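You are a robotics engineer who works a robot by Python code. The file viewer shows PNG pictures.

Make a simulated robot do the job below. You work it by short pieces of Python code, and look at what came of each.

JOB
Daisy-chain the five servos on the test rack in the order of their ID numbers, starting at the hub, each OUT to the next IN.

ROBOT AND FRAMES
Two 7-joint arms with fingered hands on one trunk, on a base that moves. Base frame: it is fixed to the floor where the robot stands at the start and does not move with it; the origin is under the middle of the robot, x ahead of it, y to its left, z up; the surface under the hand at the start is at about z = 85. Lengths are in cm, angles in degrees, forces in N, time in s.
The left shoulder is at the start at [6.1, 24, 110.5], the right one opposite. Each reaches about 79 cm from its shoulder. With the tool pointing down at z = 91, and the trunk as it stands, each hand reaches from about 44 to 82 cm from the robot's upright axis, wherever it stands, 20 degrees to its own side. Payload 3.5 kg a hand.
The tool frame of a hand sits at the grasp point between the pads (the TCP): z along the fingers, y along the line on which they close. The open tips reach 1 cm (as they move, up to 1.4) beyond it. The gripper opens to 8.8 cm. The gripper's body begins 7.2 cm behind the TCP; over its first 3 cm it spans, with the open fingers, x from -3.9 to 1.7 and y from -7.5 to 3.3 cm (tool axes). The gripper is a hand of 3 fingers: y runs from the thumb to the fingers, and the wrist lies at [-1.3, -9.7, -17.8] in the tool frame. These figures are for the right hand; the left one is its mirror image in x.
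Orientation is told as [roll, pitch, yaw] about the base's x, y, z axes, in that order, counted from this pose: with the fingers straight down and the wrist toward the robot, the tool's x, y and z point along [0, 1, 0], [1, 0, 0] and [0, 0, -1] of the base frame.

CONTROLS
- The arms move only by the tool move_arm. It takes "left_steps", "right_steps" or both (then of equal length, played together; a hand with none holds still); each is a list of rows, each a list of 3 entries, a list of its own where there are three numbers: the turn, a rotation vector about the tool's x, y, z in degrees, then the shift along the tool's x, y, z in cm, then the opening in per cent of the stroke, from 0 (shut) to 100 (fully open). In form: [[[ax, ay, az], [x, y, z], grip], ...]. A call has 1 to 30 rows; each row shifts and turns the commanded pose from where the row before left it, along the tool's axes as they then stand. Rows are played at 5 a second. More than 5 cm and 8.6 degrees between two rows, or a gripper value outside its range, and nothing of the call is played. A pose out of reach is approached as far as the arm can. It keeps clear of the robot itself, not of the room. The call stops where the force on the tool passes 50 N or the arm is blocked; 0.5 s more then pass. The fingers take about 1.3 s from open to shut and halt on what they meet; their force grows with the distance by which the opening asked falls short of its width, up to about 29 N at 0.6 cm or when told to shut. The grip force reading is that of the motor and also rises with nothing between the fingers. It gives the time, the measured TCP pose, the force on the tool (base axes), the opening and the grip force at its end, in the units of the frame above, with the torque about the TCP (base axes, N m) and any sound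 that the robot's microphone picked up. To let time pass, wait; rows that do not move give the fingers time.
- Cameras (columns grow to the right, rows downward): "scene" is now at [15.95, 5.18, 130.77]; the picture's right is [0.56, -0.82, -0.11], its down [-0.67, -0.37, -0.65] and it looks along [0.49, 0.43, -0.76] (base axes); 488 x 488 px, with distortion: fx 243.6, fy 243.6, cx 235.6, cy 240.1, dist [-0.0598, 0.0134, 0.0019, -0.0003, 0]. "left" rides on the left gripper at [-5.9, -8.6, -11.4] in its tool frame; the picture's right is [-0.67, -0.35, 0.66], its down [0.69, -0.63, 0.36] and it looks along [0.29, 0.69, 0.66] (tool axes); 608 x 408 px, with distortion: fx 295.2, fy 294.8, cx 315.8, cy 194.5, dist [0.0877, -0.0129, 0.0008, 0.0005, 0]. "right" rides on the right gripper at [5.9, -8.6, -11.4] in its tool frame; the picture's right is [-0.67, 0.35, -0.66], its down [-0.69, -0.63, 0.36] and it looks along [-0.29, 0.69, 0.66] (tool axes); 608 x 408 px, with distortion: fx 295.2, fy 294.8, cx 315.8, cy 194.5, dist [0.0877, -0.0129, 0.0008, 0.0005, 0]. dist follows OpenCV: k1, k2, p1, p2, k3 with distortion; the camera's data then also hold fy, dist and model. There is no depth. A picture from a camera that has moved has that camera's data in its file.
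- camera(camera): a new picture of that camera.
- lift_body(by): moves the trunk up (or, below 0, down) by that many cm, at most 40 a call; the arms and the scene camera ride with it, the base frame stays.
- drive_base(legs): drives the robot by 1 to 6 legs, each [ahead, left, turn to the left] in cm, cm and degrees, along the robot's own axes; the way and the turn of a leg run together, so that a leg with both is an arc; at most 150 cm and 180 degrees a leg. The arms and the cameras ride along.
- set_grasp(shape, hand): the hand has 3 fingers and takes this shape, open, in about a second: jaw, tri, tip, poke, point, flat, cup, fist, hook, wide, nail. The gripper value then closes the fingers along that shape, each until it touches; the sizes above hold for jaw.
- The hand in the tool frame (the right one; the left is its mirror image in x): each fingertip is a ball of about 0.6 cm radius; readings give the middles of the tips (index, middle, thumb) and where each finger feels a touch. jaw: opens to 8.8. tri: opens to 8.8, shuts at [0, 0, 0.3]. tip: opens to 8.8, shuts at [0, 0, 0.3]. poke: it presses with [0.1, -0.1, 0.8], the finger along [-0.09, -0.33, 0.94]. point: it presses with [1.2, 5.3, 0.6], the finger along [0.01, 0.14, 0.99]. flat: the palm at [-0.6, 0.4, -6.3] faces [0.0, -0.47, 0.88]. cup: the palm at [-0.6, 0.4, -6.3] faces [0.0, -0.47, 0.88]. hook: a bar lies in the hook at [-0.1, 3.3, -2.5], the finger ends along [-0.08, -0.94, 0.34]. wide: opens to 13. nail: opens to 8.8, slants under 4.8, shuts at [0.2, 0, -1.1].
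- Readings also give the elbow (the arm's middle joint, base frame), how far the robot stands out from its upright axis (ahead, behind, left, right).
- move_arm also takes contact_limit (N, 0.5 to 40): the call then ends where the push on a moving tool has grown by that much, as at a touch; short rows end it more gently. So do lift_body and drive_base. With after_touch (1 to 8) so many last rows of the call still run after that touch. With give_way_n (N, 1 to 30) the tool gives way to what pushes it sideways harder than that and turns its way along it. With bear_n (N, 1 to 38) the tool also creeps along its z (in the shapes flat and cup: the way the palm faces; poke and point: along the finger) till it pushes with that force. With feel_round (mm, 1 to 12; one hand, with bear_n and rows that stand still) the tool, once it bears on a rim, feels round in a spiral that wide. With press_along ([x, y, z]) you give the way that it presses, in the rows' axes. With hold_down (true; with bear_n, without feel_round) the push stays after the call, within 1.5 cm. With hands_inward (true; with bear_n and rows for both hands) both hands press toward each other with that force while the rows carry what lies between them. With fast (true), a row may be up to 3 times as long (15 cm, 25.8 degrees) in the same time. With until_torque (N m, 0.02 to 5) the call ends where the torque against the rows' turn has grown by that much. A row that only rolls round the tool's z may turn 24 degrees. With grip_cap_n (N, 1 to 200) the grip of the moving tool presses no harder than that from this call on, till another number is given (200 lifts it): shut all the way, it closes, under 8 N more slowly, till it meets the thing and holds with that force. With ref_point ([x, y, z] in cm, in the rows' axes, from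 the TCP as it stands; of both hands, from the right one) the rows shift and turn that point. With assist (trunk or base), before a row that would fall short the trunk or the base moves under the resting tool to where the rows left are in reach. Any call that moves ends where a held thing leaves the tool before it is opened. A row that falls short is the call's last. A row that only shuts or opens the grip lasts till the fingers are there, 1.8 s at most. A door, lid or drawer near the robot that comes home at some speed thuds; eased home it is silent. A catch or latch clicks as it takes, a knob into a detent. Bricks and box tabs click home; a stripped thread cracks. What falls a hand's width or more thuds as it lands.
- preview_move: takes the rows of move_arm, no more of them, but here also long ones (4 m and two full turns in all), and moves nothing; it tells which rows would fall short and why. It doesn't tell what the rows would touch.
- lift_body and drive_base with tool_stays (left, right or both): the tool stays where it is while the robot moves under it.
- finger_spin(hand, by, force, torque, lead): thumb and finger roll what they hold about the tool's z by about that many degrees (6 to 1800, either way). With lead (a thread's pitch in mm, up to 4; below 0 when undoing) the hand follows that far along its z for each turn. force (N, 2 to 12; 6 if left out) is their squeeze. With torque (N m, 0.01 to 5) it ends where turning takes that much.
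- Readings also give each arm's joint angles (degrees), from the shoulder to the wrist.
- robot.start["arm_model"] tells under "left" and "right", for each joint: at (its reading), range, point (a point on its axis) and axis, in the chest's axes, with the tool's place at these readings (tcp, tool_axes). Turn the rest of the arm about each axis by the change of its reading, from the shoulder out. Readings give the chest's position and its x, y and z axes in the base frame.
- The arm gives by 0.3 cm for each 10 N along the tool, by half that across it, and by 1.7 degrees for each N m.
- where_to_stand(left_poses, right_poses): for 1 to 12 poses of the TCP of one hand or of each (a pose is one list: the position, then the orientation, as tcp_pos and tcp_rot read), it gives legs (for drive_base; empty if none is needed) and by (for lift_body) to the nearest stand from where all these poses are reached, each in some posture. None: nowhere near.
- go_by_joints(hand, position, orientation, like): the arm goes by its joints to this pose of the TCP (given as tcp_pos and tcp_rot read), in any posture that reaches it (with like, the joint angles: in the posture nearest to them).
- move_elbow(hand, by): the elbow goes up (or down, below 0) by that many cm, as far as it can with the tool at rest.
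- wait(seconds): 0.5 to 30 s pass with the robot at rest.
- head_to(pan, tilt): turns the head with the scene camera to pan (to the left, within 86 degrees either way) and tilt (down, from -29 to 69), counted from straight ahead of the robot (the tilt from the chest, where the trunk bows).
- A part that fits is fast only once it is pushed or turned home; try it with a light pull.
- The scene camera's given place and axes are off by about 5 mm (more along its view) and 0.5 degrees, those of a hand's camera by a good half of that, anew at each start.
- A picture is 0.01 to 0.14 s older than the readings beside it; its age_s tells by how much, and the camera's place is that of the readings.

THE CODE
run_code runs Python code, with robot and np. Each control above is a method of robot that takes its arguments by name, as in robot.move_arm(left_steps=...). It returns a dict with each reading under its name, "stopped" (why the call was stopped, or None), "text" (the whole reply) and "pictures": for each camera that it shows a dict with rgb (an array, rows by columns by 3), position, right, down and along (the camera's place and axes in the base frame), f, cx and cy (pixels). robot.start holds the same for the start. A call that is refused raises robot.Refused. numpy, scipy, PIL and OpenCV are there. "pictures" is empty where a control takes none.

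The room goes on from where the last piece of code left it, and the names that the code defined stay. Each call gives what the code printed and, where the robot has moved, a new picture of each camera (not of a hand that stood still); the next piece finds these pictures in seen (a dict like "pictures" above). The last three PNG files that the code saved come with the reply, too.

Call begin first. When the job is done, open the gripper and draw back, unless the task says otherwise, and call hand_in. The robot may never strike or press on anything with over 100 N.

Request:
begin()

```text
The code runs in /workdir/runs/start0.
clock: 0.0
left_tcp_pos: [35.71, 40.71, 117.42]
left_tcp_rot: [-0.1, 0.0, 0.0]
left_force: [-0.9, 0.2, 0.2]
left_moment: [-0.02, 0.01, -0.02]
left_opening: 8.78
left_gripper_force: 0.0
left_shape: jaw
left_fingertips: [[-0.5, 4.89, 0.25], [0.93, 5.0, 0.36], [0.05, -5.08, 0.1]]
left_joint angles: [-12.2, 96.7, 70.8, 115.5, 141.4, -120.0, 71.2]
left_elbow: [7.66, 53.83, 116.5]
right_tcp_pos: [34.04, 3.71, 118.29]
right_tcp_rot: [0.0, 0.1, -0.1]
right_force: [0.6, -0.6, -0.8]
right_moment: [0.04, 0.0, -0.01]
right_opening: 8.74
right_gripper_force: 0.0
right_shape: jaw
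right_fingertips: [[0.49, 4.94, 0.21], [-0.88, 5.02, 0.32], [0.05, -4.89, 0.08]]
right_joint angles: [144.8, 43.1, -73.1, 112.6, -115.6, 115.6, -116.3]
right_elbow: [28.35, -26.38, 136.09]
trunk travel left (down, up): [-18.9, 26.5]
robot x, y, heading: [-0.04, -0.08, 0.1]
stands out: [42.1, 23.0, 60.5, 31.8]
chest position: [2.95, 0.2, 110.96]
chest axes: [[0.9823, -0.0003, -0.1872], [0.0, 1.0, -0.0016], [0.1872, 0.0016, 0.9823]]
head pan, tilt: [34.7, 40.6]
at 0 s; pictures: scene, right, left
```

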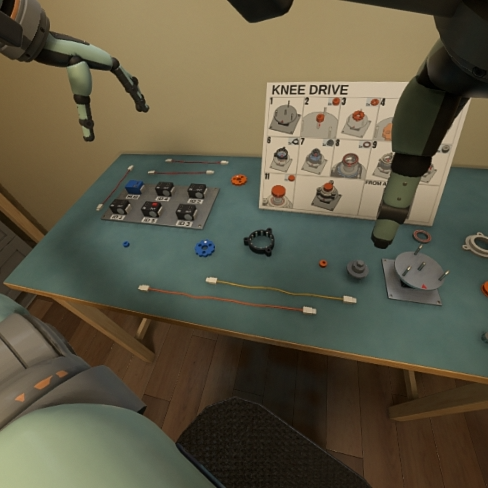

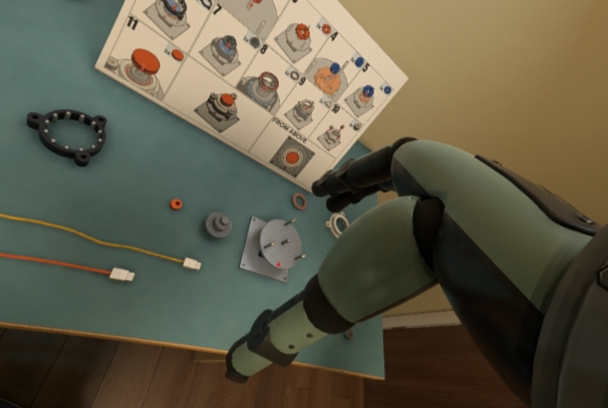

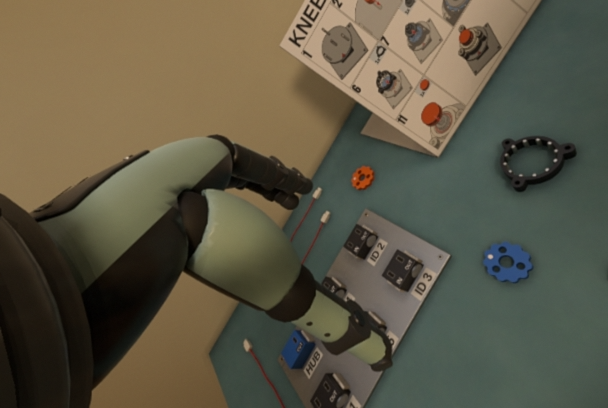

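```python
import numpy as np, cv2, os
from PIL import Image
print(os.getcwd())
st=robot.start
print([k for k in st.keys()])
print(st['text'] if 'text' in st else '')
for k,p in st['pictures'].items():
    print(k,{a:b for a,b in p.items() if a!='rgb'})
print(st['arm_model'])
def zoom(p,box,s,name):
    x0,y0,x1,y1=box
    im=p['rgb'][y0:y1,x0:x1]
    im=cv2.resize(im,None,fx=s,fy=s,interpolation=cv2.INTER_CUBIC)
    Image.fromarray(im).save(name)
zoom(st['pictures']['scene'],(80,140,260,260),6,'a.png')
zoom(st['pictures']['left'],(220,170,470,408),4,'b.png')
```

```text
/workdir/runs/start0
['stopped', 'text', 'clock', 'left_tcp_pos', 'left_tcp_rot', 'left_force', 'left_moment', 'left_opening', 'left_gripper_force', 'left_shape', 'left_fingertips', 'left_joint angles', 'left_elbow', 'right_tcp_pos', 'right_tcp_rot', 'right_force', 'right_moment', 'right_opening', 'right_gripper_force', 'right_shape', 'right_fingertips', 'right_joint angles', 'right_elbow', 'trunk travel left (down, up)', 'robot x, y, heading', 'stands out', 'chest position', 'chest axes', 'head pan, tilt', 'pictures', 'arm_model']
clock: 0.0
left_tcp_pos: [35.71, 40.71, 117.42]
left_tcp_rot: [-0.1, 0.0, 0.0]
left_force: [-0.9, 0.2, 0.2]
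left_moment: [-0.02, 0.01, -0.02]
left_opening: 8.78
left_gripper_force: 0.0
left_shape: jaw
left_fingertips: [[-0.5, 4.89, 0.25], [0.93, 5.0, 0.36], [0.05, -5.08, 0.1]]
left_joint angles: [-12.2, 96.7, 70.8, 115.5, 141.4, -120.0, 71.2]
left_elbow: [7.66, 53.83, 116.5]
right_tcp_pos: [34.04, 3.71, 118.29]
right_tcp_rot: [0.0, 0.1, -0.1]
right_force: [0.6, -0.6, -0.8]
right_moment: [0.04, 0.0, -0.01]
right_opening: 8.74
right_gripper_force: 0.0
right_shape: jaw
right_fingertips: [[0.49, 4.94, 0.21], [-0.88, 5.02, 0.32], [0.05, -4.89, 0.08]]
right_joint angles: [144.8, 43.1, -73.1, 112.6, -115.6, 115.6, -116.3]
right_elbow: [28.35, -26.38, 136.09]
trunk travel left (down, up): [-18.9, 26.5]
robot x, y, heading: [-0.04, -0.08, 0.1]
stands out: [42.1, 23.0, 60.5, 31.8]
chest position: [2.95, 0.2, 110.96]
chest axes: [[0.9823, -0.0003, -0.1872], [0.0, 1.0, -0.0016], [0.1872, 0.0016, 0.9823]]
head pan, tilt: [34.7, 40.6]
scene {'position': array([ 15.95,   5.18, 130.77]), 'right': array([ 0.5589, -0.8226, -0.1051]), 'down': array([-0.6679, -0.3713, -0.6451]), 'along': array([ 0.4916,  0.4307, -0.7569]), 'f': 243.6, 'cx': 235.6, 'cy': 240.1, 'fy': 243.6, 'dist': array([-0.0598,  0.0134,  0.0019, -0.0003,  0.    ]), 'model': 'radial', 'age_s': 0.047}
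right {'position': array([ 25.46,   9.61, 129.65]), 'right': array([ 0.35  , -0.67  ,  0.6547]), 'down': array([-0.6306, -0.6854, -0.3643]), 'along': array([ 0.6927, -0.2853, -0.6623]), 'f': 295.2, 'cx': 315.8, 'cy': 194.5, 'fy': 294.8, 'dist': array([ 0.0877, -0.0129,  0.0008,  0.0005,  0.    ]), 'model': 'radial', 'age_s': 0.041}
left {'position': array([ 27.09,  34.92, 128.71]), 'right': array([-0.3497, -0.67  , -0.6548]), 'down': array([-0.6291,  0.6859, -0.3658]), 'along': array([ 0.6942,  0.284 , -0.6614]), 'f': 295.2, 'cx': 315.8, 'cy': 194.5, 'fy': 294.8, 'dist': array([ 0.0877, -0.0129,  0.0008,  0.0005,  0.    ]), 'model': 'radial', 'age_s': 0.017}
{'left': {'at': [-12.16, 96.68, 70.79, 115.48, 141.37, -119.99, 71.22], 'range': [[-66.0, 170.0], [-23.0, 147.0], [-147.0, 147.0], [2.0, 144.0], [-164.0, 164.0], [-164.0, 164.0], [-172.0, 172.0]], 'point': [[3.72, 17.12, 0.11], [3.3, 23.84, 0.16], [2.95, 32.8, 1.26], [3.61, 53.47, 6.29], [8.56, 51.35, 14.24], [17.93, 41.57, 28.18], [22.0, 41.58, 24.5]], 'axis': [[0.001, -0.9549, -0.2971], [0.978, 0.0628, -0.1988], [0.039, -0.9918, -0.1218], [0.8562, 0.096, -0.5076], [-0.4818, 0.5029, -0.7176], [-0.921, -0.2778, -0.2733], [-0.7417, -0.0015, 0.6707]], 'slides': [False, False, False, False, False, False, False], 'tcp': [30.79, 40.34, 12.55], 'tool_axes': [[0.0003, 1.0, 0.0025], [0.982, -0.0008, 0.1887], [0.1887, 0.0024, -0.982]]}, 'right': {'at': [144.79, 43.07, -73.09, 112.6, -115.58, 115.56, -116.25], 'range': [[-66.0, 170.0], [-23.0, 147.0], [-147.0, 147.0], [2.0, 144.0], [-164.0, 164.0], [-164.0, 164.0], [-172.0, 172.0]], 'point': [[3.73, -17.48, 0.06], [4.87, -23.16, 3.51], [9.54, -24.97, 11.02], [20.44, -26.4, 29.24], [20.03, -16.94, 30.76], [16.21, 2.02, 28.73], [20.28, 2.03, 25.04]], 'axis': [[-0.0004, -0.9558,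 0.294], [0.8184, -0.1692, -0.5492], [0.5169, -0.2009, 0.8321], [-0.856, -0.1188, 0.5031], [-0.1965, 0.9749, -0.1043], [-0.1516, 0.3851, -0.9104], [0.7407, 0.0023, -0.6718]], 'slides': [False, False, False, False, False, False, False], 'tcp': [29.05, 3.33, 13.08], 'tool_axes': [[-0.0009, 1.0, 0.0024], [0.9823, 0.0004, 0.1872], [0.1872, 0.0025, -0.9823]]}}
at 0 s; pictures: a.png, b.png
```

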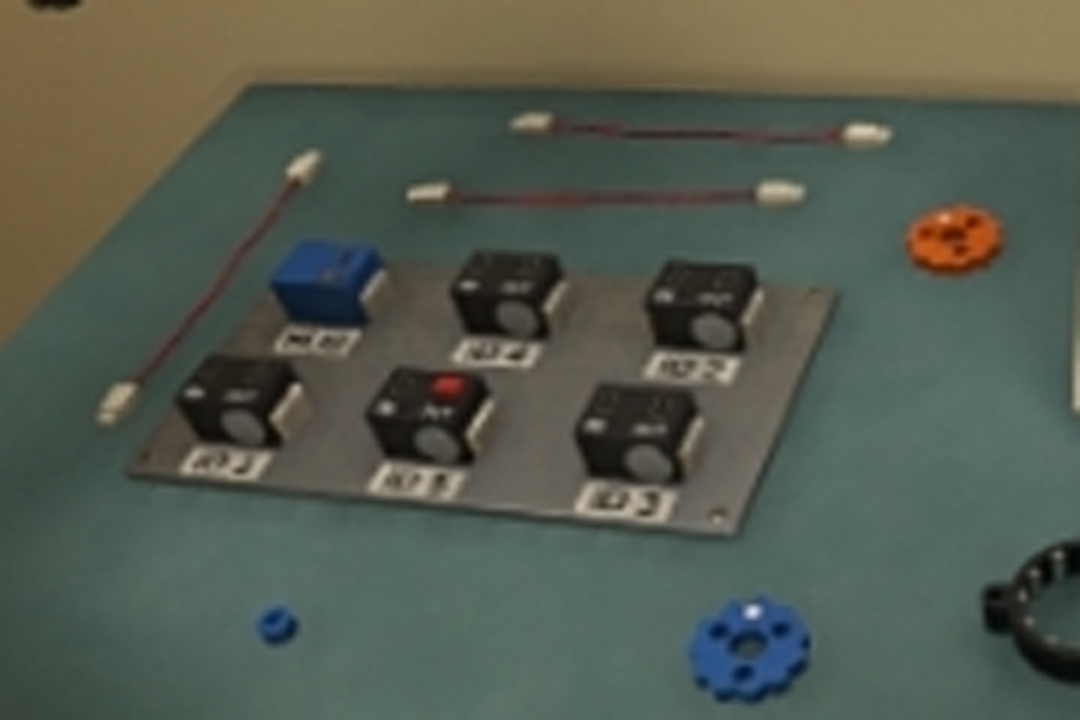

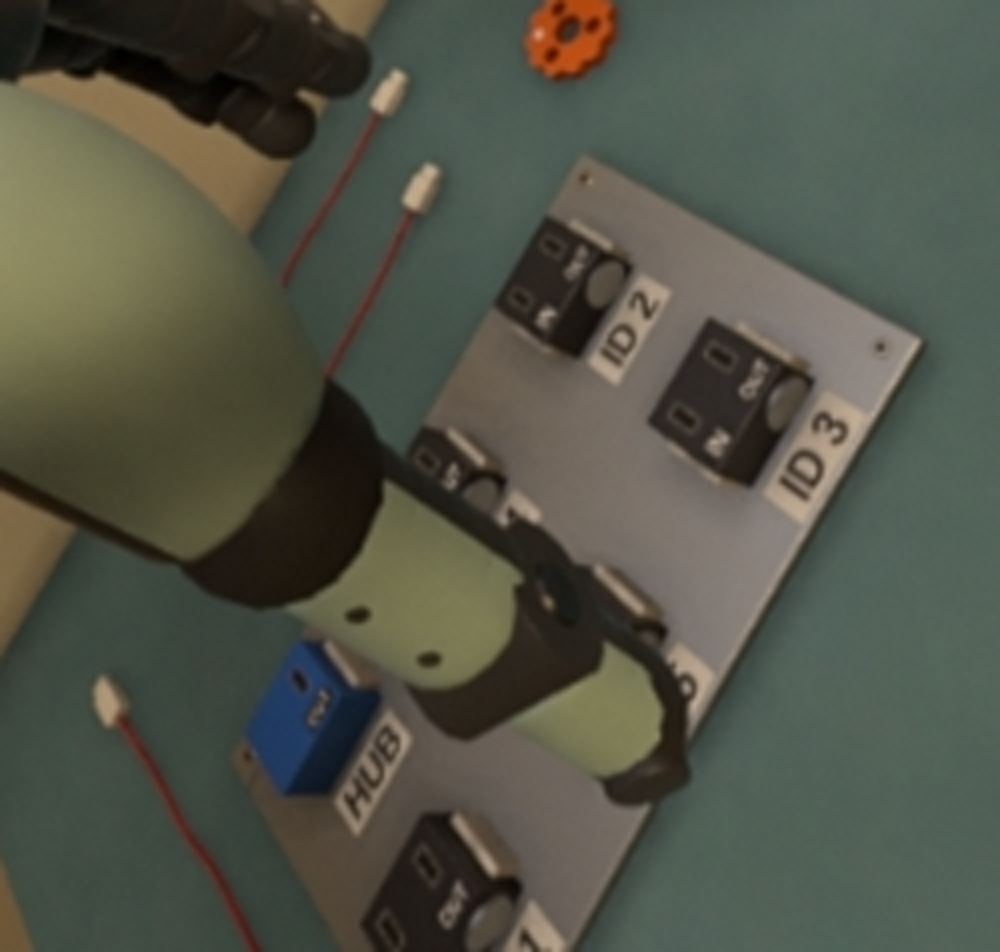

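```python
from scipy.spatial.transform import Rotation as Rot
def Kd(p):
    K=np.array([[p['f'],0,p['cx']],[0,p.get('fy',p['f']),p['cy']],[0,0,1.]])
    return K,np.array(p.get('dist',np.zeros(5)),float)
def Rc(p): return np.array([p['right'],p['down'],p['along']],float).T
def ray(p,uv):
    K,d=Kd(p)
    n=cv2.undistortPointsIter(np.array([[uv]],float),K,d,None,None,(3,50,1e-9))[0,0]
    v=Rc(p)@np.array([n[0],n[1],1.]); return np.array(p['position'],float),v/np.linalg.norm(v)
def onz(p,uv,z):
    o,v=ray(p,uv); return o+v*(z-o[2])/v[2]
def proj(p,X):
    K,d=Kd(p); X=np.atleast_2d(np.array(X,float))
    c=(X-np.array(p['position']))@Rc(p)
    uv,_=cv2.projectPoints(c,np.zeros(3),np.zeros(3),K,d); return uv[:,0]
def tri(obs):
    A=np.zeros((3,3));b=np.zeros(3)
    for p,uv in obs:
        o,v=ray(p,uv);M=np.eye(3)-np.outer(v,v);A+=M;b+=M@o
    X=np.linalg.solve(A,b)
    return X,[np.round(proj(p,X)[0]-np.array(uv),1) for p,uv in obs]
np.set_printoptions(precision=2,suppress=True,linewidth=150)
S=st['pictures']['scene'];L=st['pictures']['left'];Rr=st['pictures']['right']
def s6(u,v): return (80+(u+.5)/6-.5,140+(v+.5)/6-.5)
def l4(u,v): return (220+(u+.5)/4-.5,170+(v+.5)/4-.5)
print(tri([(S,s6(718,515)),(L,l4(880,347))]))
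print(tri([(S,s6(815,291)),(L,l4(585,178))]))
print(tri([(S,s6(865,134)),(L,l4(390,95))]))
print(tri([(S,s6(780,192)),(L,l4(422,190))]))
print(tri([(S,s6(303,167)),(L,l4(110,702))]))
for n,uv in dict(c1a=(533,123),c1b=(865,134),c2a=(430,193),c2b=(780,192),c3a=(303,167),c3b=(118,400),rFL=(128,470),rFR=(740,533),rBR=(838,287),tblBL=(250,87)).items():
    print(n,onz(S,s6(*uv),85.3))
for n,uv in dict(ya=(211,280),yb=(350,300),oa=(144,288),ob=(310,310),tFL=(5,283),tFR=(487,372),card1=(259,208),card2=(434,226)).items():
    print(n,onz(S,uv,85.3))
for n,uv in dict(hub=(330,262),s4=(510,270),s2=(705,280),s1=(240,378),s5=(430,390),s3=(640,405)).items():
    print(n,onz(S,s6(*uv),88))
```

```text
(array([44.3 , 41.2 , 86.85]), [array([ 0.8, -0.8]), array([1., 2.])])
(array([57.57, 46.06, 87.71]), [array([ 0.1, -0.2]), array([0.2, 0.3])])
(array([70.08, 52.17, 87.63]), [array([ 0.1, -0.1]), array([0.2, 0.2])])
(array([63.83, 53.24, 87.48]), [array([ 0.2, -0.3]), array([0.3, 0.4])])
(array([53.54, 80.3 , 88.15]), [array([ 0.9, -0.7]), array([0.4, 2.2])])
c1a [65.41 74.67 85.3 ]
c1b [72.92 54.68 85.3 ]
c2a [57.11 75.08 85.3 ]
c2b [66.09 55.61 85.3 ]
c3a [55.59 85.26 85.3 ]
c3b [36.07 76.79 85.3 ]
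rFL [33.02 71.4  85.3 ]
rFR [44.61 40.89 85.3 ]
rBR [60.62 47.45 85.3 ]
tblBL [60.62 97.3  85.3 ]
ya [33.32 29.35 85.3 ]
yb [43.75  2.63 85.3 ]
oa [23.87 41.21 85.3 ]
ob [37.88  8.42 85.3 ]
tFL [ 5.06 74.74 85.3 ]
tFR [ 42.42 -19.87  85.3 ]
card1 [58.21 31.89 85.3 ]
card2 [72.66 -8.48 85.3 ]
hub [47.66 71.24 88.  ]
s4 [51.57 61.32 88.  ]
s2 [55.46 51.33 88.  ]
s1 [39.01 67.86 88.  ]
s5 [42.96 58.05 88.  ]
s3 [46.91 48.01 88.  ]
at 0 s; pictures: none, as the robot has not moved
```

```python
def cam(c):
    r=robot.camera(camera=c); return r['pictures'][c]
def sv(p,name,s=1,box=None):
    im=p['rgb'] if isinstance(p,dict) else p
    if box is not None:
        x0,y0,x1,y1=[int(b) for b in box]; im=im[max(y0,0):y1,max(x0,0):x1]
    if s!=1: im=cv2.resize(im,None,fx=s,fy=s,interpolation=cv2.INTER_CUBIC)
    Image.fromarray(im).save(name)
robot.head_to(pan=80,tilt=55); p1=cam('scene'); sv(p1,'a.png',2)
robot.head_to(pan=0,tilt=65); p2=cam('scene'); sv(p2,'b.png',2)
r=robot.head_to(pan=45,tilt=35); p3=cam('scene'); sv(p3,'c.png',2)
print(r['text'])
```

```text
clock: 3.8
left_tcp_pos: [35.68, 40.72, 117.44]
left_tcp_rot: [-0.1, 0.1, 0.0]
left_force: [0.1, 0.3, -0.2]
left_moment: [0.01, 0.01, -0.01]
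left_opening: 8.78
left_gripper_force: 0.0
left_shape: jaw
left_fingertips: [[-0.5, 4.89, 0.25], [0.93, 5.0, 0.36], [0.05, -5.08, 0.1]]
left_joint angles: [-12.2, 96.7, 70.9, 115.4, 141.5, -120.1, 71.3]
left_elbow: [7.66, 53.83, 116.5]
right_tcp_pos: [34.06, 3.72, 118.31]
right_tcp_rot: [-0.1, 0.2, -0.1]
right_force: [-1.1, -0.2, -0.5]
right_moment: [0.0, -0.01, 0.03]
right_opening: 8.74
right_gripper_force: 0.1
right_shape: jaw
right_fingertips: [[0.49, 4.94, 0.21], [-0.88, 5.02, 0.32], [0.05, -4.89, 0.08]]
right_joint angles: [144.8, 43.0, -73.1, 112.5, -115.5, 115.6, -116.4]
right_elbow: [28.36, -25.83, 136.04]
trunk travel left (down, up): [-18.9, 26.5]
robot x, y, heading: [-0.04, -0.08, 0.1]
stands out: [42.1, 23.0, 60.5, 31.8]
chest position: [2.95, 0.2, 110.96]
chest axes: [[0.9823, -0.0003, -0.1872], [0.0, 1.0, -0.0016], [0.1872, 0.0016, 0.9823]]
head pan, tilt: [35.0, 41.7]
cut short: leg 1
at 4 s; pictures: scene, a.png, b.png, c.png
```

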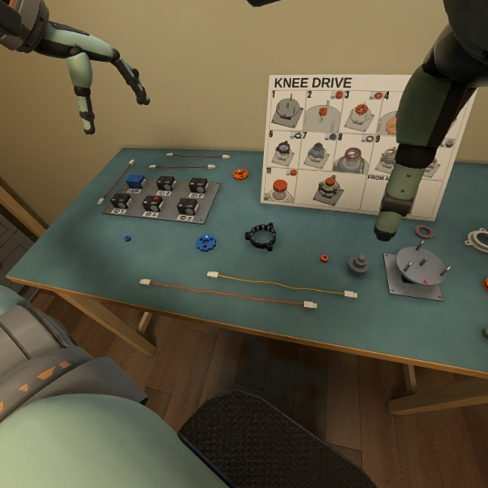

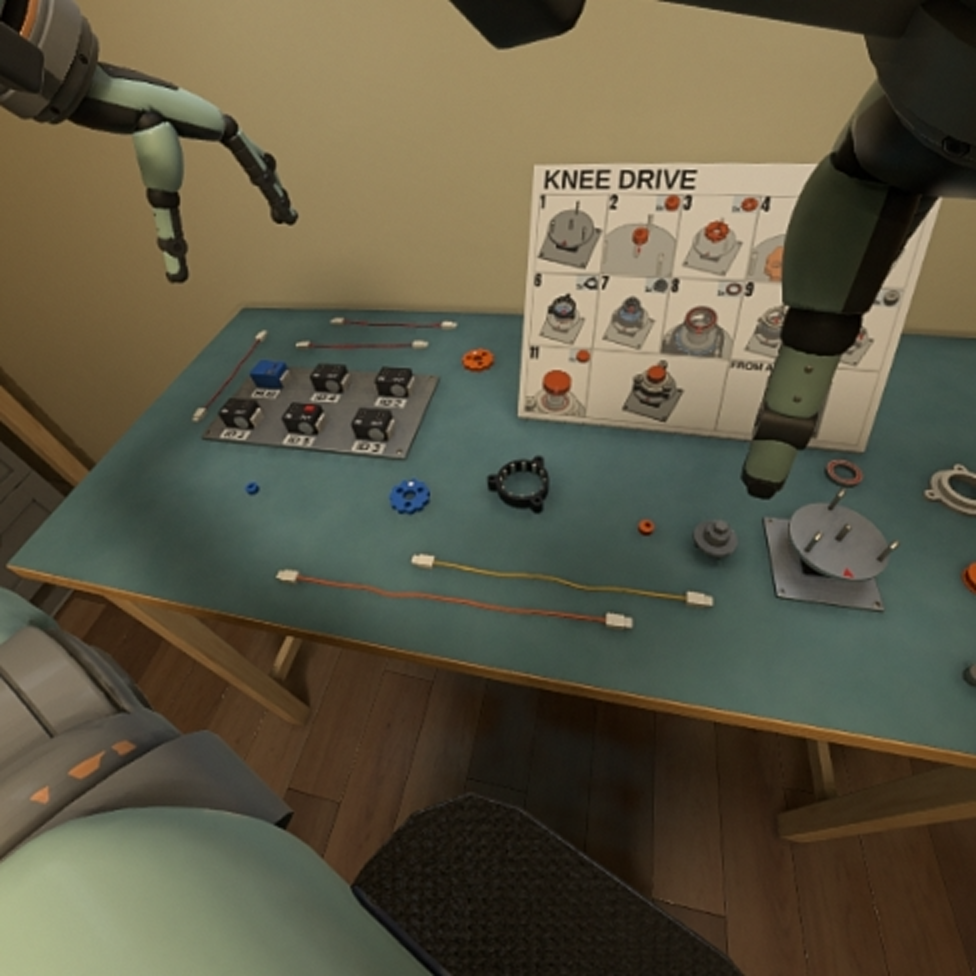

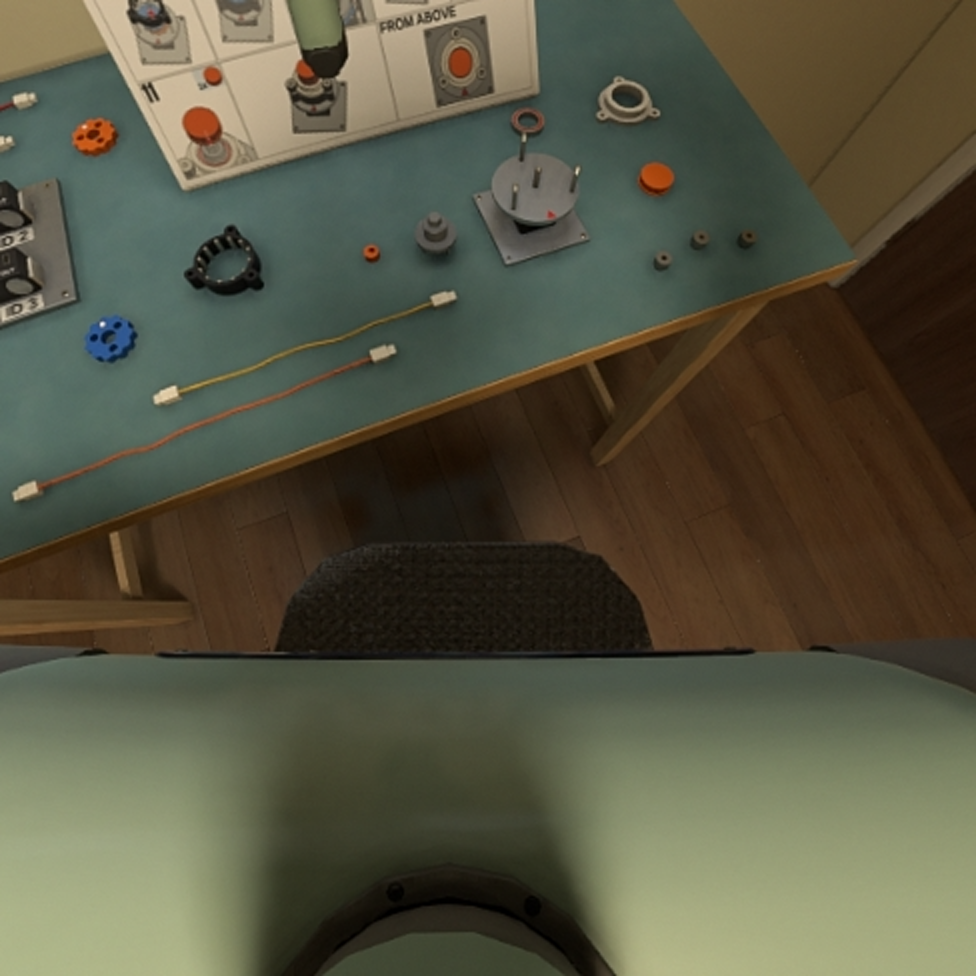

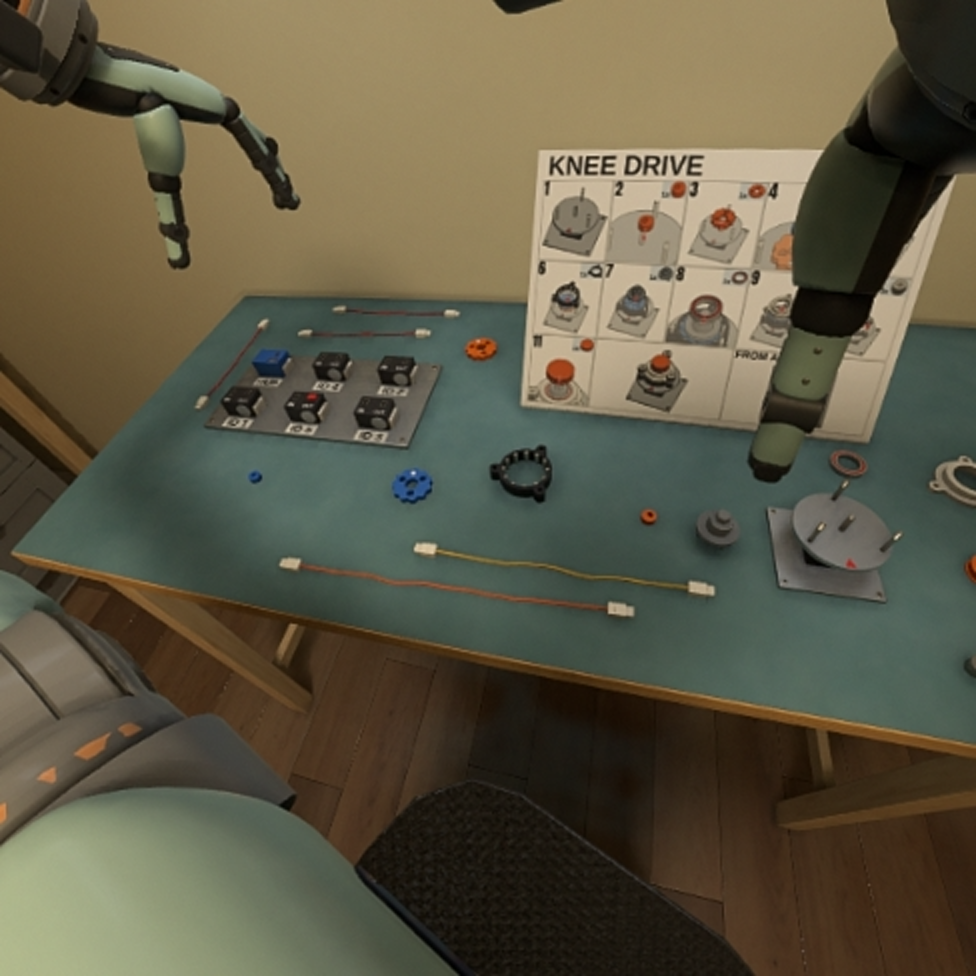

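```python
print('legL',onz(p2,(95,305),0),onz(p3,(153,355),0),'legR',onz(p2,(300,232),0),onz(p3,(392,412),0))
print(tri([(p2,(95,305)),(p3,(153,355))]))
print('corner',tri([(p2,(428,131)),(Rr,(384,376))]))
for z in (0,10,20,30,40,60,70):print(z,onz(p2,(230,272),z),onz(p2,(322,320),z))
# table-plane triangulation
print(tri([(p2,(33,148)),(L,l4(880,347)),(S,s6(718,515))]))
print(tri([(p2,(222,149)),(Rr,(192,264)),(S,(350,300))]))
print(tri([(p2,(192,176.5)),(Rr,(122,275)),(S,(310,310))]))
print(tri([(p2,(186,126)),(Rr,(176,204)),(S,(323,263))]))
print(robot.where_to_stand(left_poses=[[47,71,92,0,0,21.5],[70,52,90,0,0,21.5]],right_poses=[[47,48,92,0,0,21.5],[70,52,90,0,0,21.5]]))
```

```text
legL [12.31 72.71  0.  ] [10.53 71.62  0.  ] legR [ 51.6  -35.26   0.  ] [ 51.66 -35.37   0.  ]
(array([12.23, 56.76, 28.64]), [array([-0.9,  1.4]), array([ 1.4, -0.7])])
corner (array([ 48.95, -40.4 ,  86.08]), [array([ 0.2, -0.2]), array([-0.3,  0.1])])
0 [29.69  2.99  0.  ] [  5.37 -43.68   0.  ]
10 [28.49  2.77 10.  ] [  6.08 -40.24  10.  ]
20 [27.3   2.56 20.  ] [  6.79 -36.81  20.  ]
30 [26.1   2.34 30.  ] [  7.49 -33.37  30.  ]
40 [24.91  2.12 40.  ] [  8.2  -29.94  40.  ]
60 [22.51  1.69 60.  ] [  9.61 -23.07  60.  ]
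70 [21.32  1.47 70.  ] [ 10.32 -19.63  70.  ]
(array([44.3 , 41.25, 86.7 ]), [array([-0.1, -0.7]), array([1.1, 2.4]), array([ 0.7, -0.4])])
(array([41.79,  2.78, 88.56]), [array([-0.3,  0.3]), array([ 0.4, -0. ]), array([ 0.2, -0. ])])
(array([36.29,  8.13, 88.39]), [array([-0.5, -0.2]), array([ 0.6, -0.4]), array([0.1, 0.7])])
(array([46.85,  9.83, 88.77]), [array([-0.7,  0.1]), array([ 0.3, -0.4]), array([0.7, 0.5])])
{'stopped': None, 'text': 'legs: [[15.0, 22.5, 0.0], [0.0, 0.0, 15.0]]\nby: 0.0', 'legs': [[15.0, 22.5, 0.0], [0.0, 0.0, 15.0]], 'by': 0.0, 'pictures': {}}
at 4 s; pictures: scene
```

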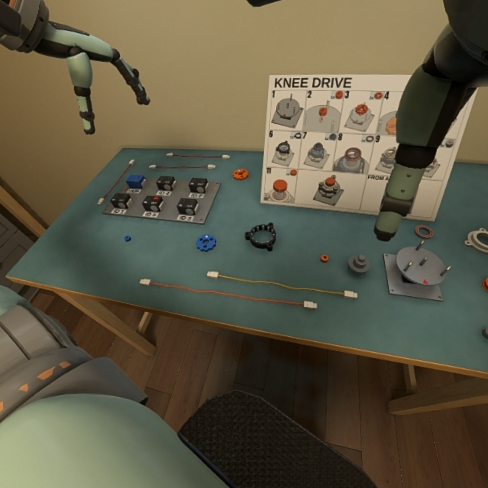

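```python
r=robot.head_to(pan=30,tilt=10);print(r['head pan, tilt'])
r=robot.head_to(pan=75,tilt=10);print(r['head pan, tilt'],r['stopped']); p1=cam('scene'); sv(p1,'a.png',2)
```

```text
[34.4, 38.4]
[34.4, 38.4] None
at 6 s; pictures: scene, a.png
```

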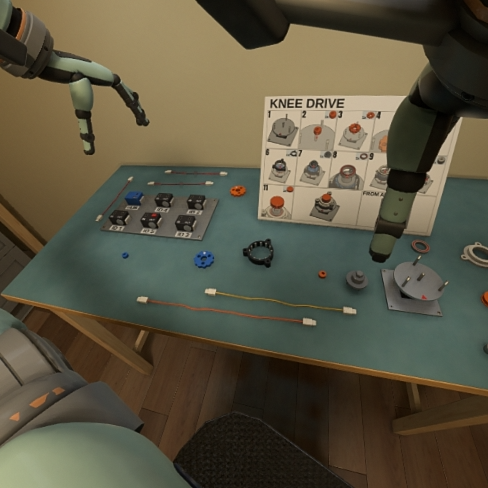

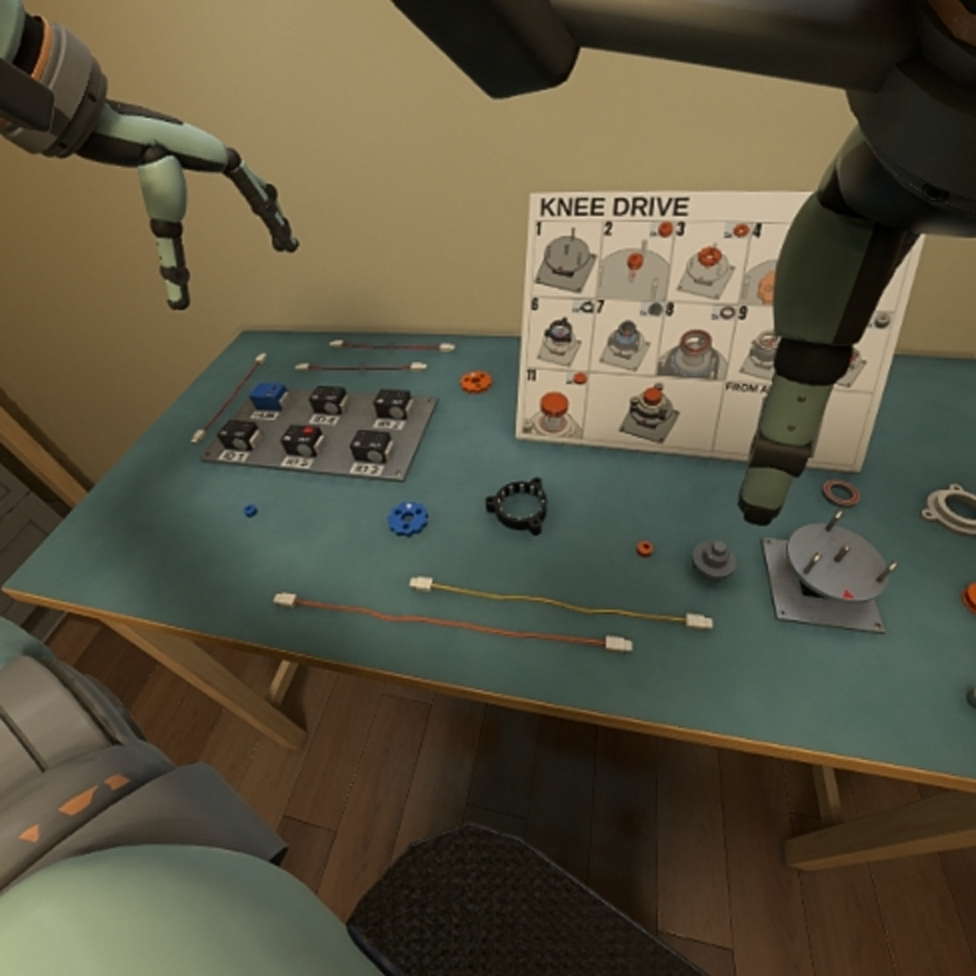

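```python
R0=np.array([[0,1,0],[1,0,0],[0,0,-1.]]).T
def rpy2R(e): return Rot.from_euler('xyz',e,degrees=True).as_matrix()@R0
def R2rpy(R): return Rot.from_matrix(R@R0.T).as_euler('xyz',degrees=True)
state={'r':r}
G={'left':100,'right':100}
def upd(r):
    if 'left_tcp_pos' in r or 'right_tcp_pos' in r:
        d=dict(state['r']); d.update(r); state['r']=d
    return r
def pose(h):
    r=state['r']; return np.array(r[h+'_tcp_pos'],float),rpy2R(r[h+'_tcp_rot'])
def mkrows(p0,Ra,p1,Rb,g,step=3.,ang=7.,n=None):
    rv=Rot.from_matrix(Ra.T@Rb).as_rotvec()
    if n is None: n=int(max(1,np.ceil(np.linalg.norm(p1-p0)/step),np.ceil(np.degrees(np.linalg.norm(rv))/ang)))
    rows=[];R=Ra.copy();dR=Rot.from_rotvec(rv/n).as_matrix()
    for i in range(n):
        rows.append([list(map(float,np.degrees(rv/n))),list(map(float,R.T@((p1-p0)/n))),float(g)]);R=R@dR
    return rows
def mv(h,rows,**kw):
    r=robot.move_arm(**{h+'_steps':rows},**kw); upd(r); G[h]=rows[-1][2]; return r
def brief(h,r=None):
    r=r or state['r']
    print(h,'pos',r[h+'_tcp_pos'],'rot',r[h+'_tcp_rot'],'F',r[h+'_force'],'M',r[h+'_moment'],'op',r[h+'_opening'],'gf',r[h+'_gripper_force'],'stop',r['stopped'],extra(r))
STD=('clock','left_','right_','trunk travel','robot x','stands out','chest','head pan')
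def extra(r):
    return [l for l in r['text'].split('\n') if not l.startswith(STD) or 'touch' in l or 'mean' in l]
def goto(h,p=None,R=None,g=None,step=3.,ang=7.,quiet=False,**kw):
    p0,Ra=pose(h)
    p=p0 if p is None else np.array(p,float)
    R=Ra if R is None else (rpy2R(R) if np.ndim(R)==1 else R)
    rows=mkrows(p0,Ra,p,R,G[h] if g is None else g,step,ang)
    for i in range(0,len(rows),30):
        r=mv(h,rows[i:i+30],**kw)
        if r['stopped']: break
    if not quiet: brief(h,r)
    return r
r=goto('right',[36,-20,114]); print(r['text'])
r=upd(robot.head_to(pan=75,tilt=20));print(r['head pan, tilt'],r['stopped'],extra(r)); p1=cam('scene'); sv(p1,'a.png',2)
```

```text
right pos [33.82, 3.59, 118.39] rot [-0.1, 0.2, -0.1] F [0.3, 0.4, 0.6] M [-0.01, -0.01, -0.02] op 8.74 gf 0.1 stop None ["right hand out of reach, approached as far as the arm can: row 1 (row 1: the arm would meet the robot's body; short by 2.8 cm and 0.0 degrees)", "right joints allow a turn about the tool's z of: [190.0, 0.0]"]
clock: 6.9
left_tcp_pos: [35.68, 40.71, 117.44]
left_tcp_rot: [-0.1, 0.1, 0.0]
left_force: [-0.7, -0.4, 0.5]
left_moment: [-0.02, -0.04, -0.01]
left_opening: 8.78
left_gripper_force: 0.0
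left_shape: jaw
left_fingertips: [[-0.5, 4.89, 0.25], [0.93, 5.0, 0.36], [0.05, -5.08, 0.1]]
left_joint angles: [-12.2, 96.7, 70.9, 115.4, 141.5, -120.1, 71.3]
left_elbow: [7.66, 53.83, 116.5]
right_tcp_pos: [33.82, 3.59, 118.39]
right_tcp_rot: [-0.1, 0.2, -0.1]
right_force: [0.3, 0.4, 0.6]
right_moment: [-0.01, -0.01, -0.02]
right_opening: 8.74
right_gripper_force: 0.1
right_shape: jaw
right_fingertips: [[0.49, 4.94, 0.21], [-0.88, 5.02, 0.32], [0.05, -4.89, 0.08]]
right_joint angles: [145.0, 43.3, -73.0, 112.7, -115.3, 115.7, -116.4]
right_elbow: [28.18, -26.6, 136.27]
right hand out of reach, approached as far as the arm can: row 1 (row 1: the arm would meet the robot's body; short by 2.8 cm and 0.0 degrees)
right joints allow a turn about the tool's z of: [190.0, 0.0]
trunk travel left (down, up): [-18.9, 26.5]
robot x, y, heading: [-0.04, -0.08, 0.1]
stands out: [42.1, 23.0, 60.5, 32.0]
chest position: [2.95, 0.19, 110.96]
chest axes: [[0.9823, -0.0003, -0.1871], [0.0, 1.0, -0.0015], [0.1871, 0.0015, 0.9823]]
head pan, tilt: [34.4, 38.4]
[34.4, 38.4] None ['cut short: leg 1']
at 8 s; pictures: scene, a.png
```

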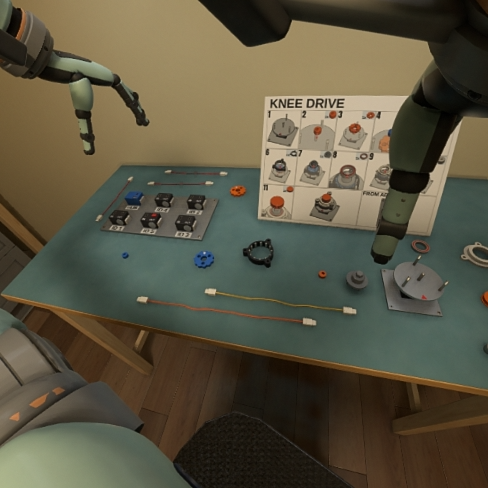

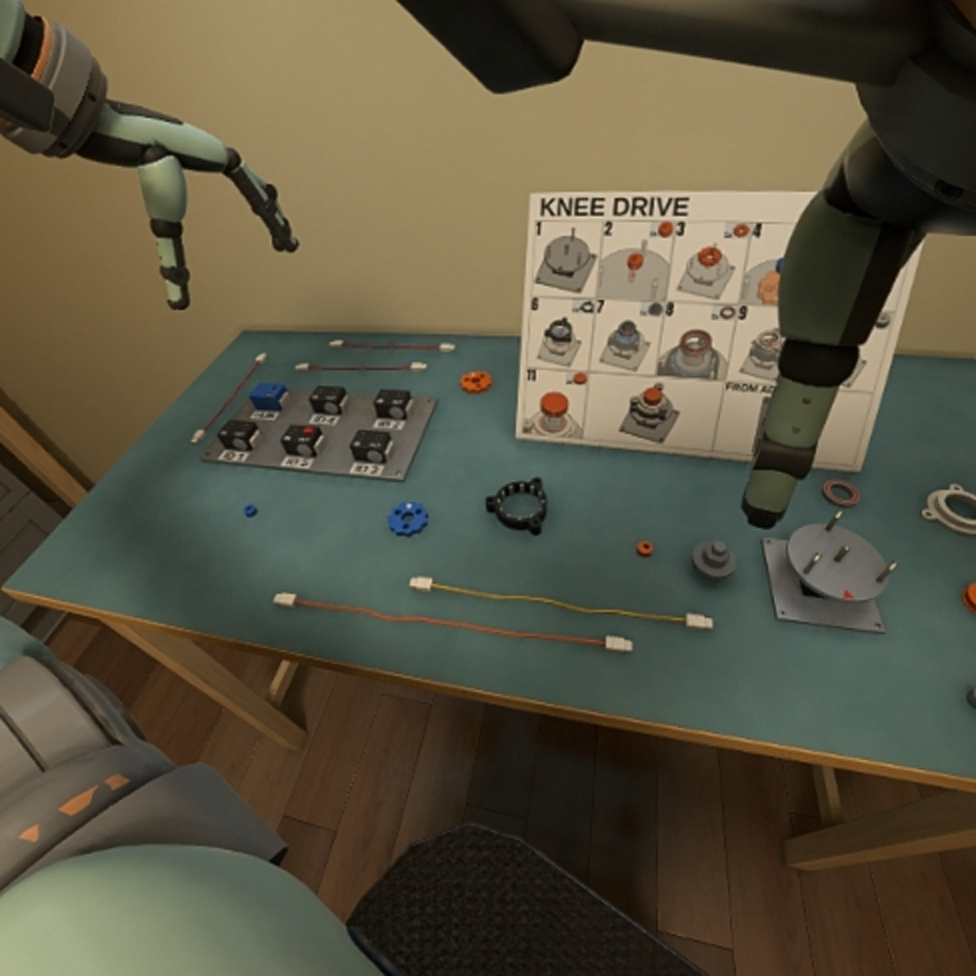

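```python
def path_rows(h,wps,g=None,step=3.,ang=7.):
    p0,Ra=pose(h);rows=[]
    for w in wps:
        p=p0 if w[0] is None else np.array(w[0],float); R=w[1]
        R=Ra if R is None else (rpy2R(R) if np.ndim(R)==1 else R)
        rows+=mkrows(p0,Ra,p,R,G[h] if g is None else g,step,ang);p0,Ra=p,R
    return rows
def pv(h,wps,**kw):
    rows=path_rows(h,wps,**kw)
    r=robot.preview_move(**{h+'_steps':rows[:30]}); return r['text']
print(pv('right',[([42,4,114],None),([42,-22,112],None)]))
print(pv('right',[([42,4,114],None),([40,-25,114],[0,0,20])]))
```

```text
every row is in reach
right fingertips at the last pose, as now bent (base frame): [[47.1, -21.4, 111.8], [47.2, -22.8, 111.7], [37.2, -21.9, 111.9]]
every row is in reach
right fingertips at the last pose, as now bent (base frame): [[44.6, -22.8, 113.8], [45.2, -24.0, 113.7], [35.5, -26.6, 113.9]]
at 8 s; pictures: scene
```

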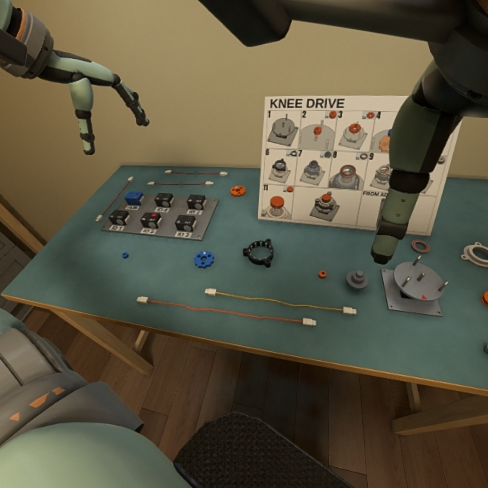

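```python
def gopath(h,wps,quiet=False,g=None,step=3.,ang=7.,**kw):
    rows=path_rows(h,wps,g=g,step=step,ang=ang)
    for i in range(0,len(rows),30):
        r=mv(h,rows[i:i+30],**kw)
        if r['stopped'] or 'out of reach' in r['text']: break
    if not quiet: brief(h,r)
    return r
r=gopath('right',[([42,4,114],None),([40,-25,114],[0,0,20])]); print(r['right_joint angles'],r['right_elbow'])
r=upd(robot.head_to(pan=75,tilt=25));print(r['head pan, tilt'],r['stopped'],extra(r)); p1=cam('scene'); sv(p1,'a.png',2)
```

```text
right pos [40.49, -25.03, 114.05] rot [0.2, 0.0, 20.0] F [-1.1, 0.1, 0.0] M [-0.02, -0.03, 0.02] op 8.75 gf 0.1 stop None ["right joints allow a turn about the tool's z of: [340.0, 0.0]"]
[119.7, 104.5, -72.5, 129.2, -99.6, 86.4, -168.9] [13.97, -51.02, 123.61]
[75.1, 25.0] None []
at 13 s; pictures: scene, right, a.png
```

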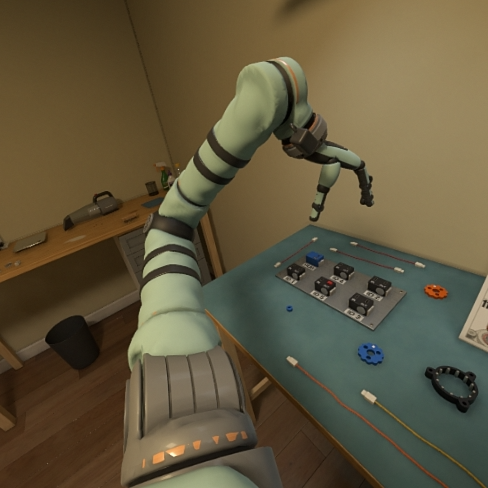

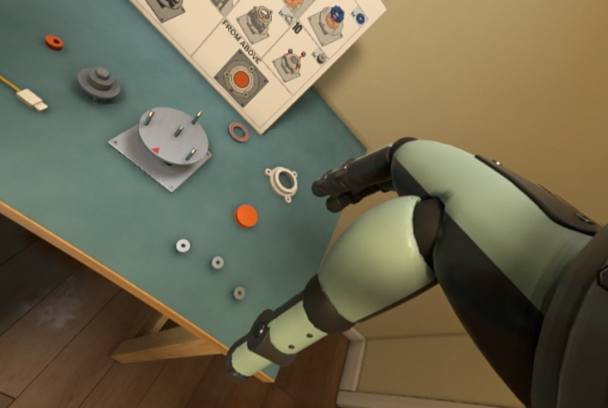

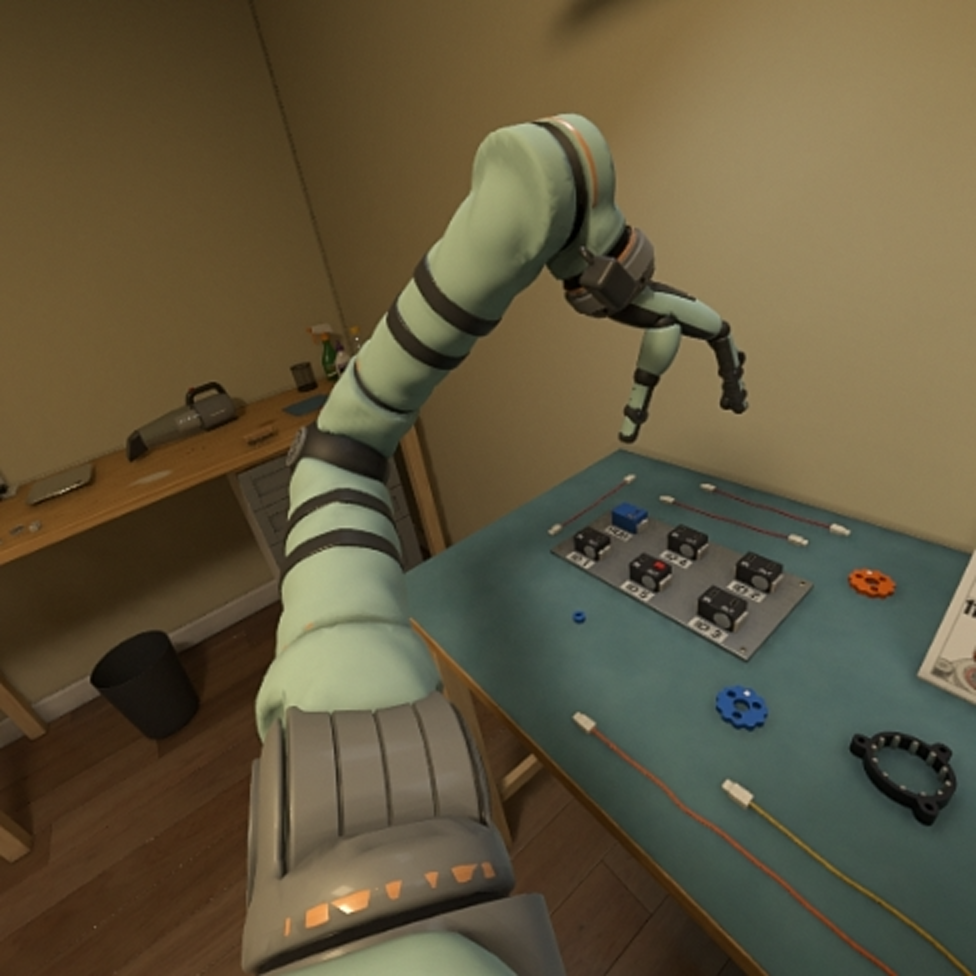

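```python
r=upd(robot.head_to(pan=10,tilt=40))
r=upd(robot.drive_base(legs=[[0,0,21.4],[0,31,0]])); print(r['text'])
```

```text
clock: 18.1
left_tcp_pos: [5.97, 80.23, 117.28]
left_tcp_rot: [-0.2, 0.1, 22.1]
left_force: [0.0, 0.3, -0.1]
left_moment: [-0.02, -0.02, 0.01]
left_opening: 8.78
left_gripper_force: 0.0
left_shape: jaw
left_fingertips: [[-0.5, 4.89, 0.25], [0.93, 5.0, 0.36], [0.05, -5.08, 0.1]]
left_joint angles: [-12.2, 96.6, 70.7, 115.3, 141.4, -120.0, 71.0]
left_elbow: [-25.0, 81.36, 116.59]
right_tcp_pos: [35.16, 21.22, 114.13]
right_tcp_rot: [0.2, -0.1, 42.3]
right_force: [-0.2, -0.1, 0.1]
right_moment: [-0.04, 0.0, -0.02]
right_opening: 8.75
right_gripper_force: 0.1
right_shape: jaw
right_fingertips: [[0.49, 4.94, 0.21], [-0.88, 5.02, 0.32], [0.05, -4.89, 0.08]]
right_joint angles: [119.8, 104.4, -72.4, 129.2, -99.7, 86.6, -168.9]
right_elbow: [20.42, -12.78, 123.41]
trunk travel left (down, up): [-18.9, 26.5]
robot x, y, heading: [-11.36, 28.58, 22.3]
stands out: [47.0, 26.5, 60.5, 57.9]
chest position: [-9.13, 30.07, 111.03]
chest axes: [[0.9092, 0.372, -0.1869], [-0.3789, 0.9254, -0.0014], [0.1725, 0.0721, 0.9824]]
head pan, tilt: [9.9, 39.9]
at 18 s; pictures: scene, right, left
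```

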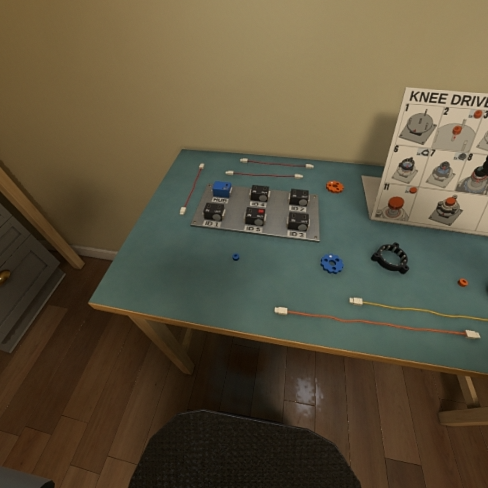

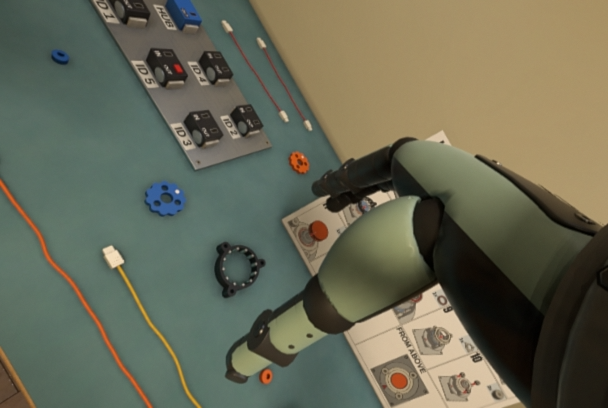

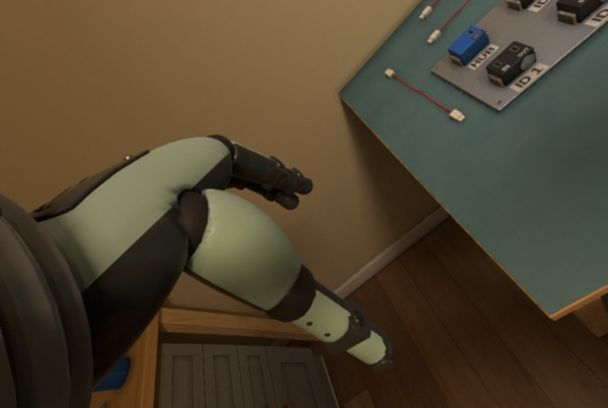

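```python
TH=21.5
RT=Rot.from_euler('z',TH,degrees=True).as_matrix()
def B(u,v,z): return RT@np.array([u,v,z],float)
def T(p): return RT.T@np.array(p,float)
def RB(roll,pitch,yaw): return RT@rpy2R([roll,pitch,yaw])
shots=[]
def shot(h,name=None,s=2):
    p=cam(h); p=dict(p); p['tcp']=pose(h); p['h']=h; shots.append(p); p['i']=len(shots)-1
    if name: sv(p,name,s)
    print('shot',p['i'],'cam T',T(p['position']))
    return p
print(T(pose('left')[0]),T(pose('right')[0]))
print(pv('left',[(B(45,66,112),None),(B(62,56,100),RB(0,0,0))]))
r=gopath('left',[(B(45,66,112),None),(B(62,56,100),RB(0,0,0))]); print(r['left_joint angles'],r['left_elbow'])
p=shot('left','a.png')
```

```text
[ 34.96  72.46 117.28] [ 40.49   6.86 114.13]
every row is in reach
left fingertips at the last pose, as now bent (base frame): [[41.9, 76.0, 99.9], [41.4, 77.3, 99.9], [32.5, 72.8, 100.0]]
left pos [37.21, 74.7, 99.95] rot [0.1, 0.0, 21.7] F [-0.6, 0.4, -0.5] M [-0.01, -0.01, -0.01] op 8.78 gf 0.1 stop None ["left joints allow a turn about the tool's z of: [100.0, -100.0]"]
[71.9, 56.7, -34.4, 93.7, 87.6, -104.3, 73.5] [2.24, 80.16, 106.95]
shot 0 cam T [ 53.45  50.04 111.41]
at 23 s; pictures: scene, left, a.png
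```

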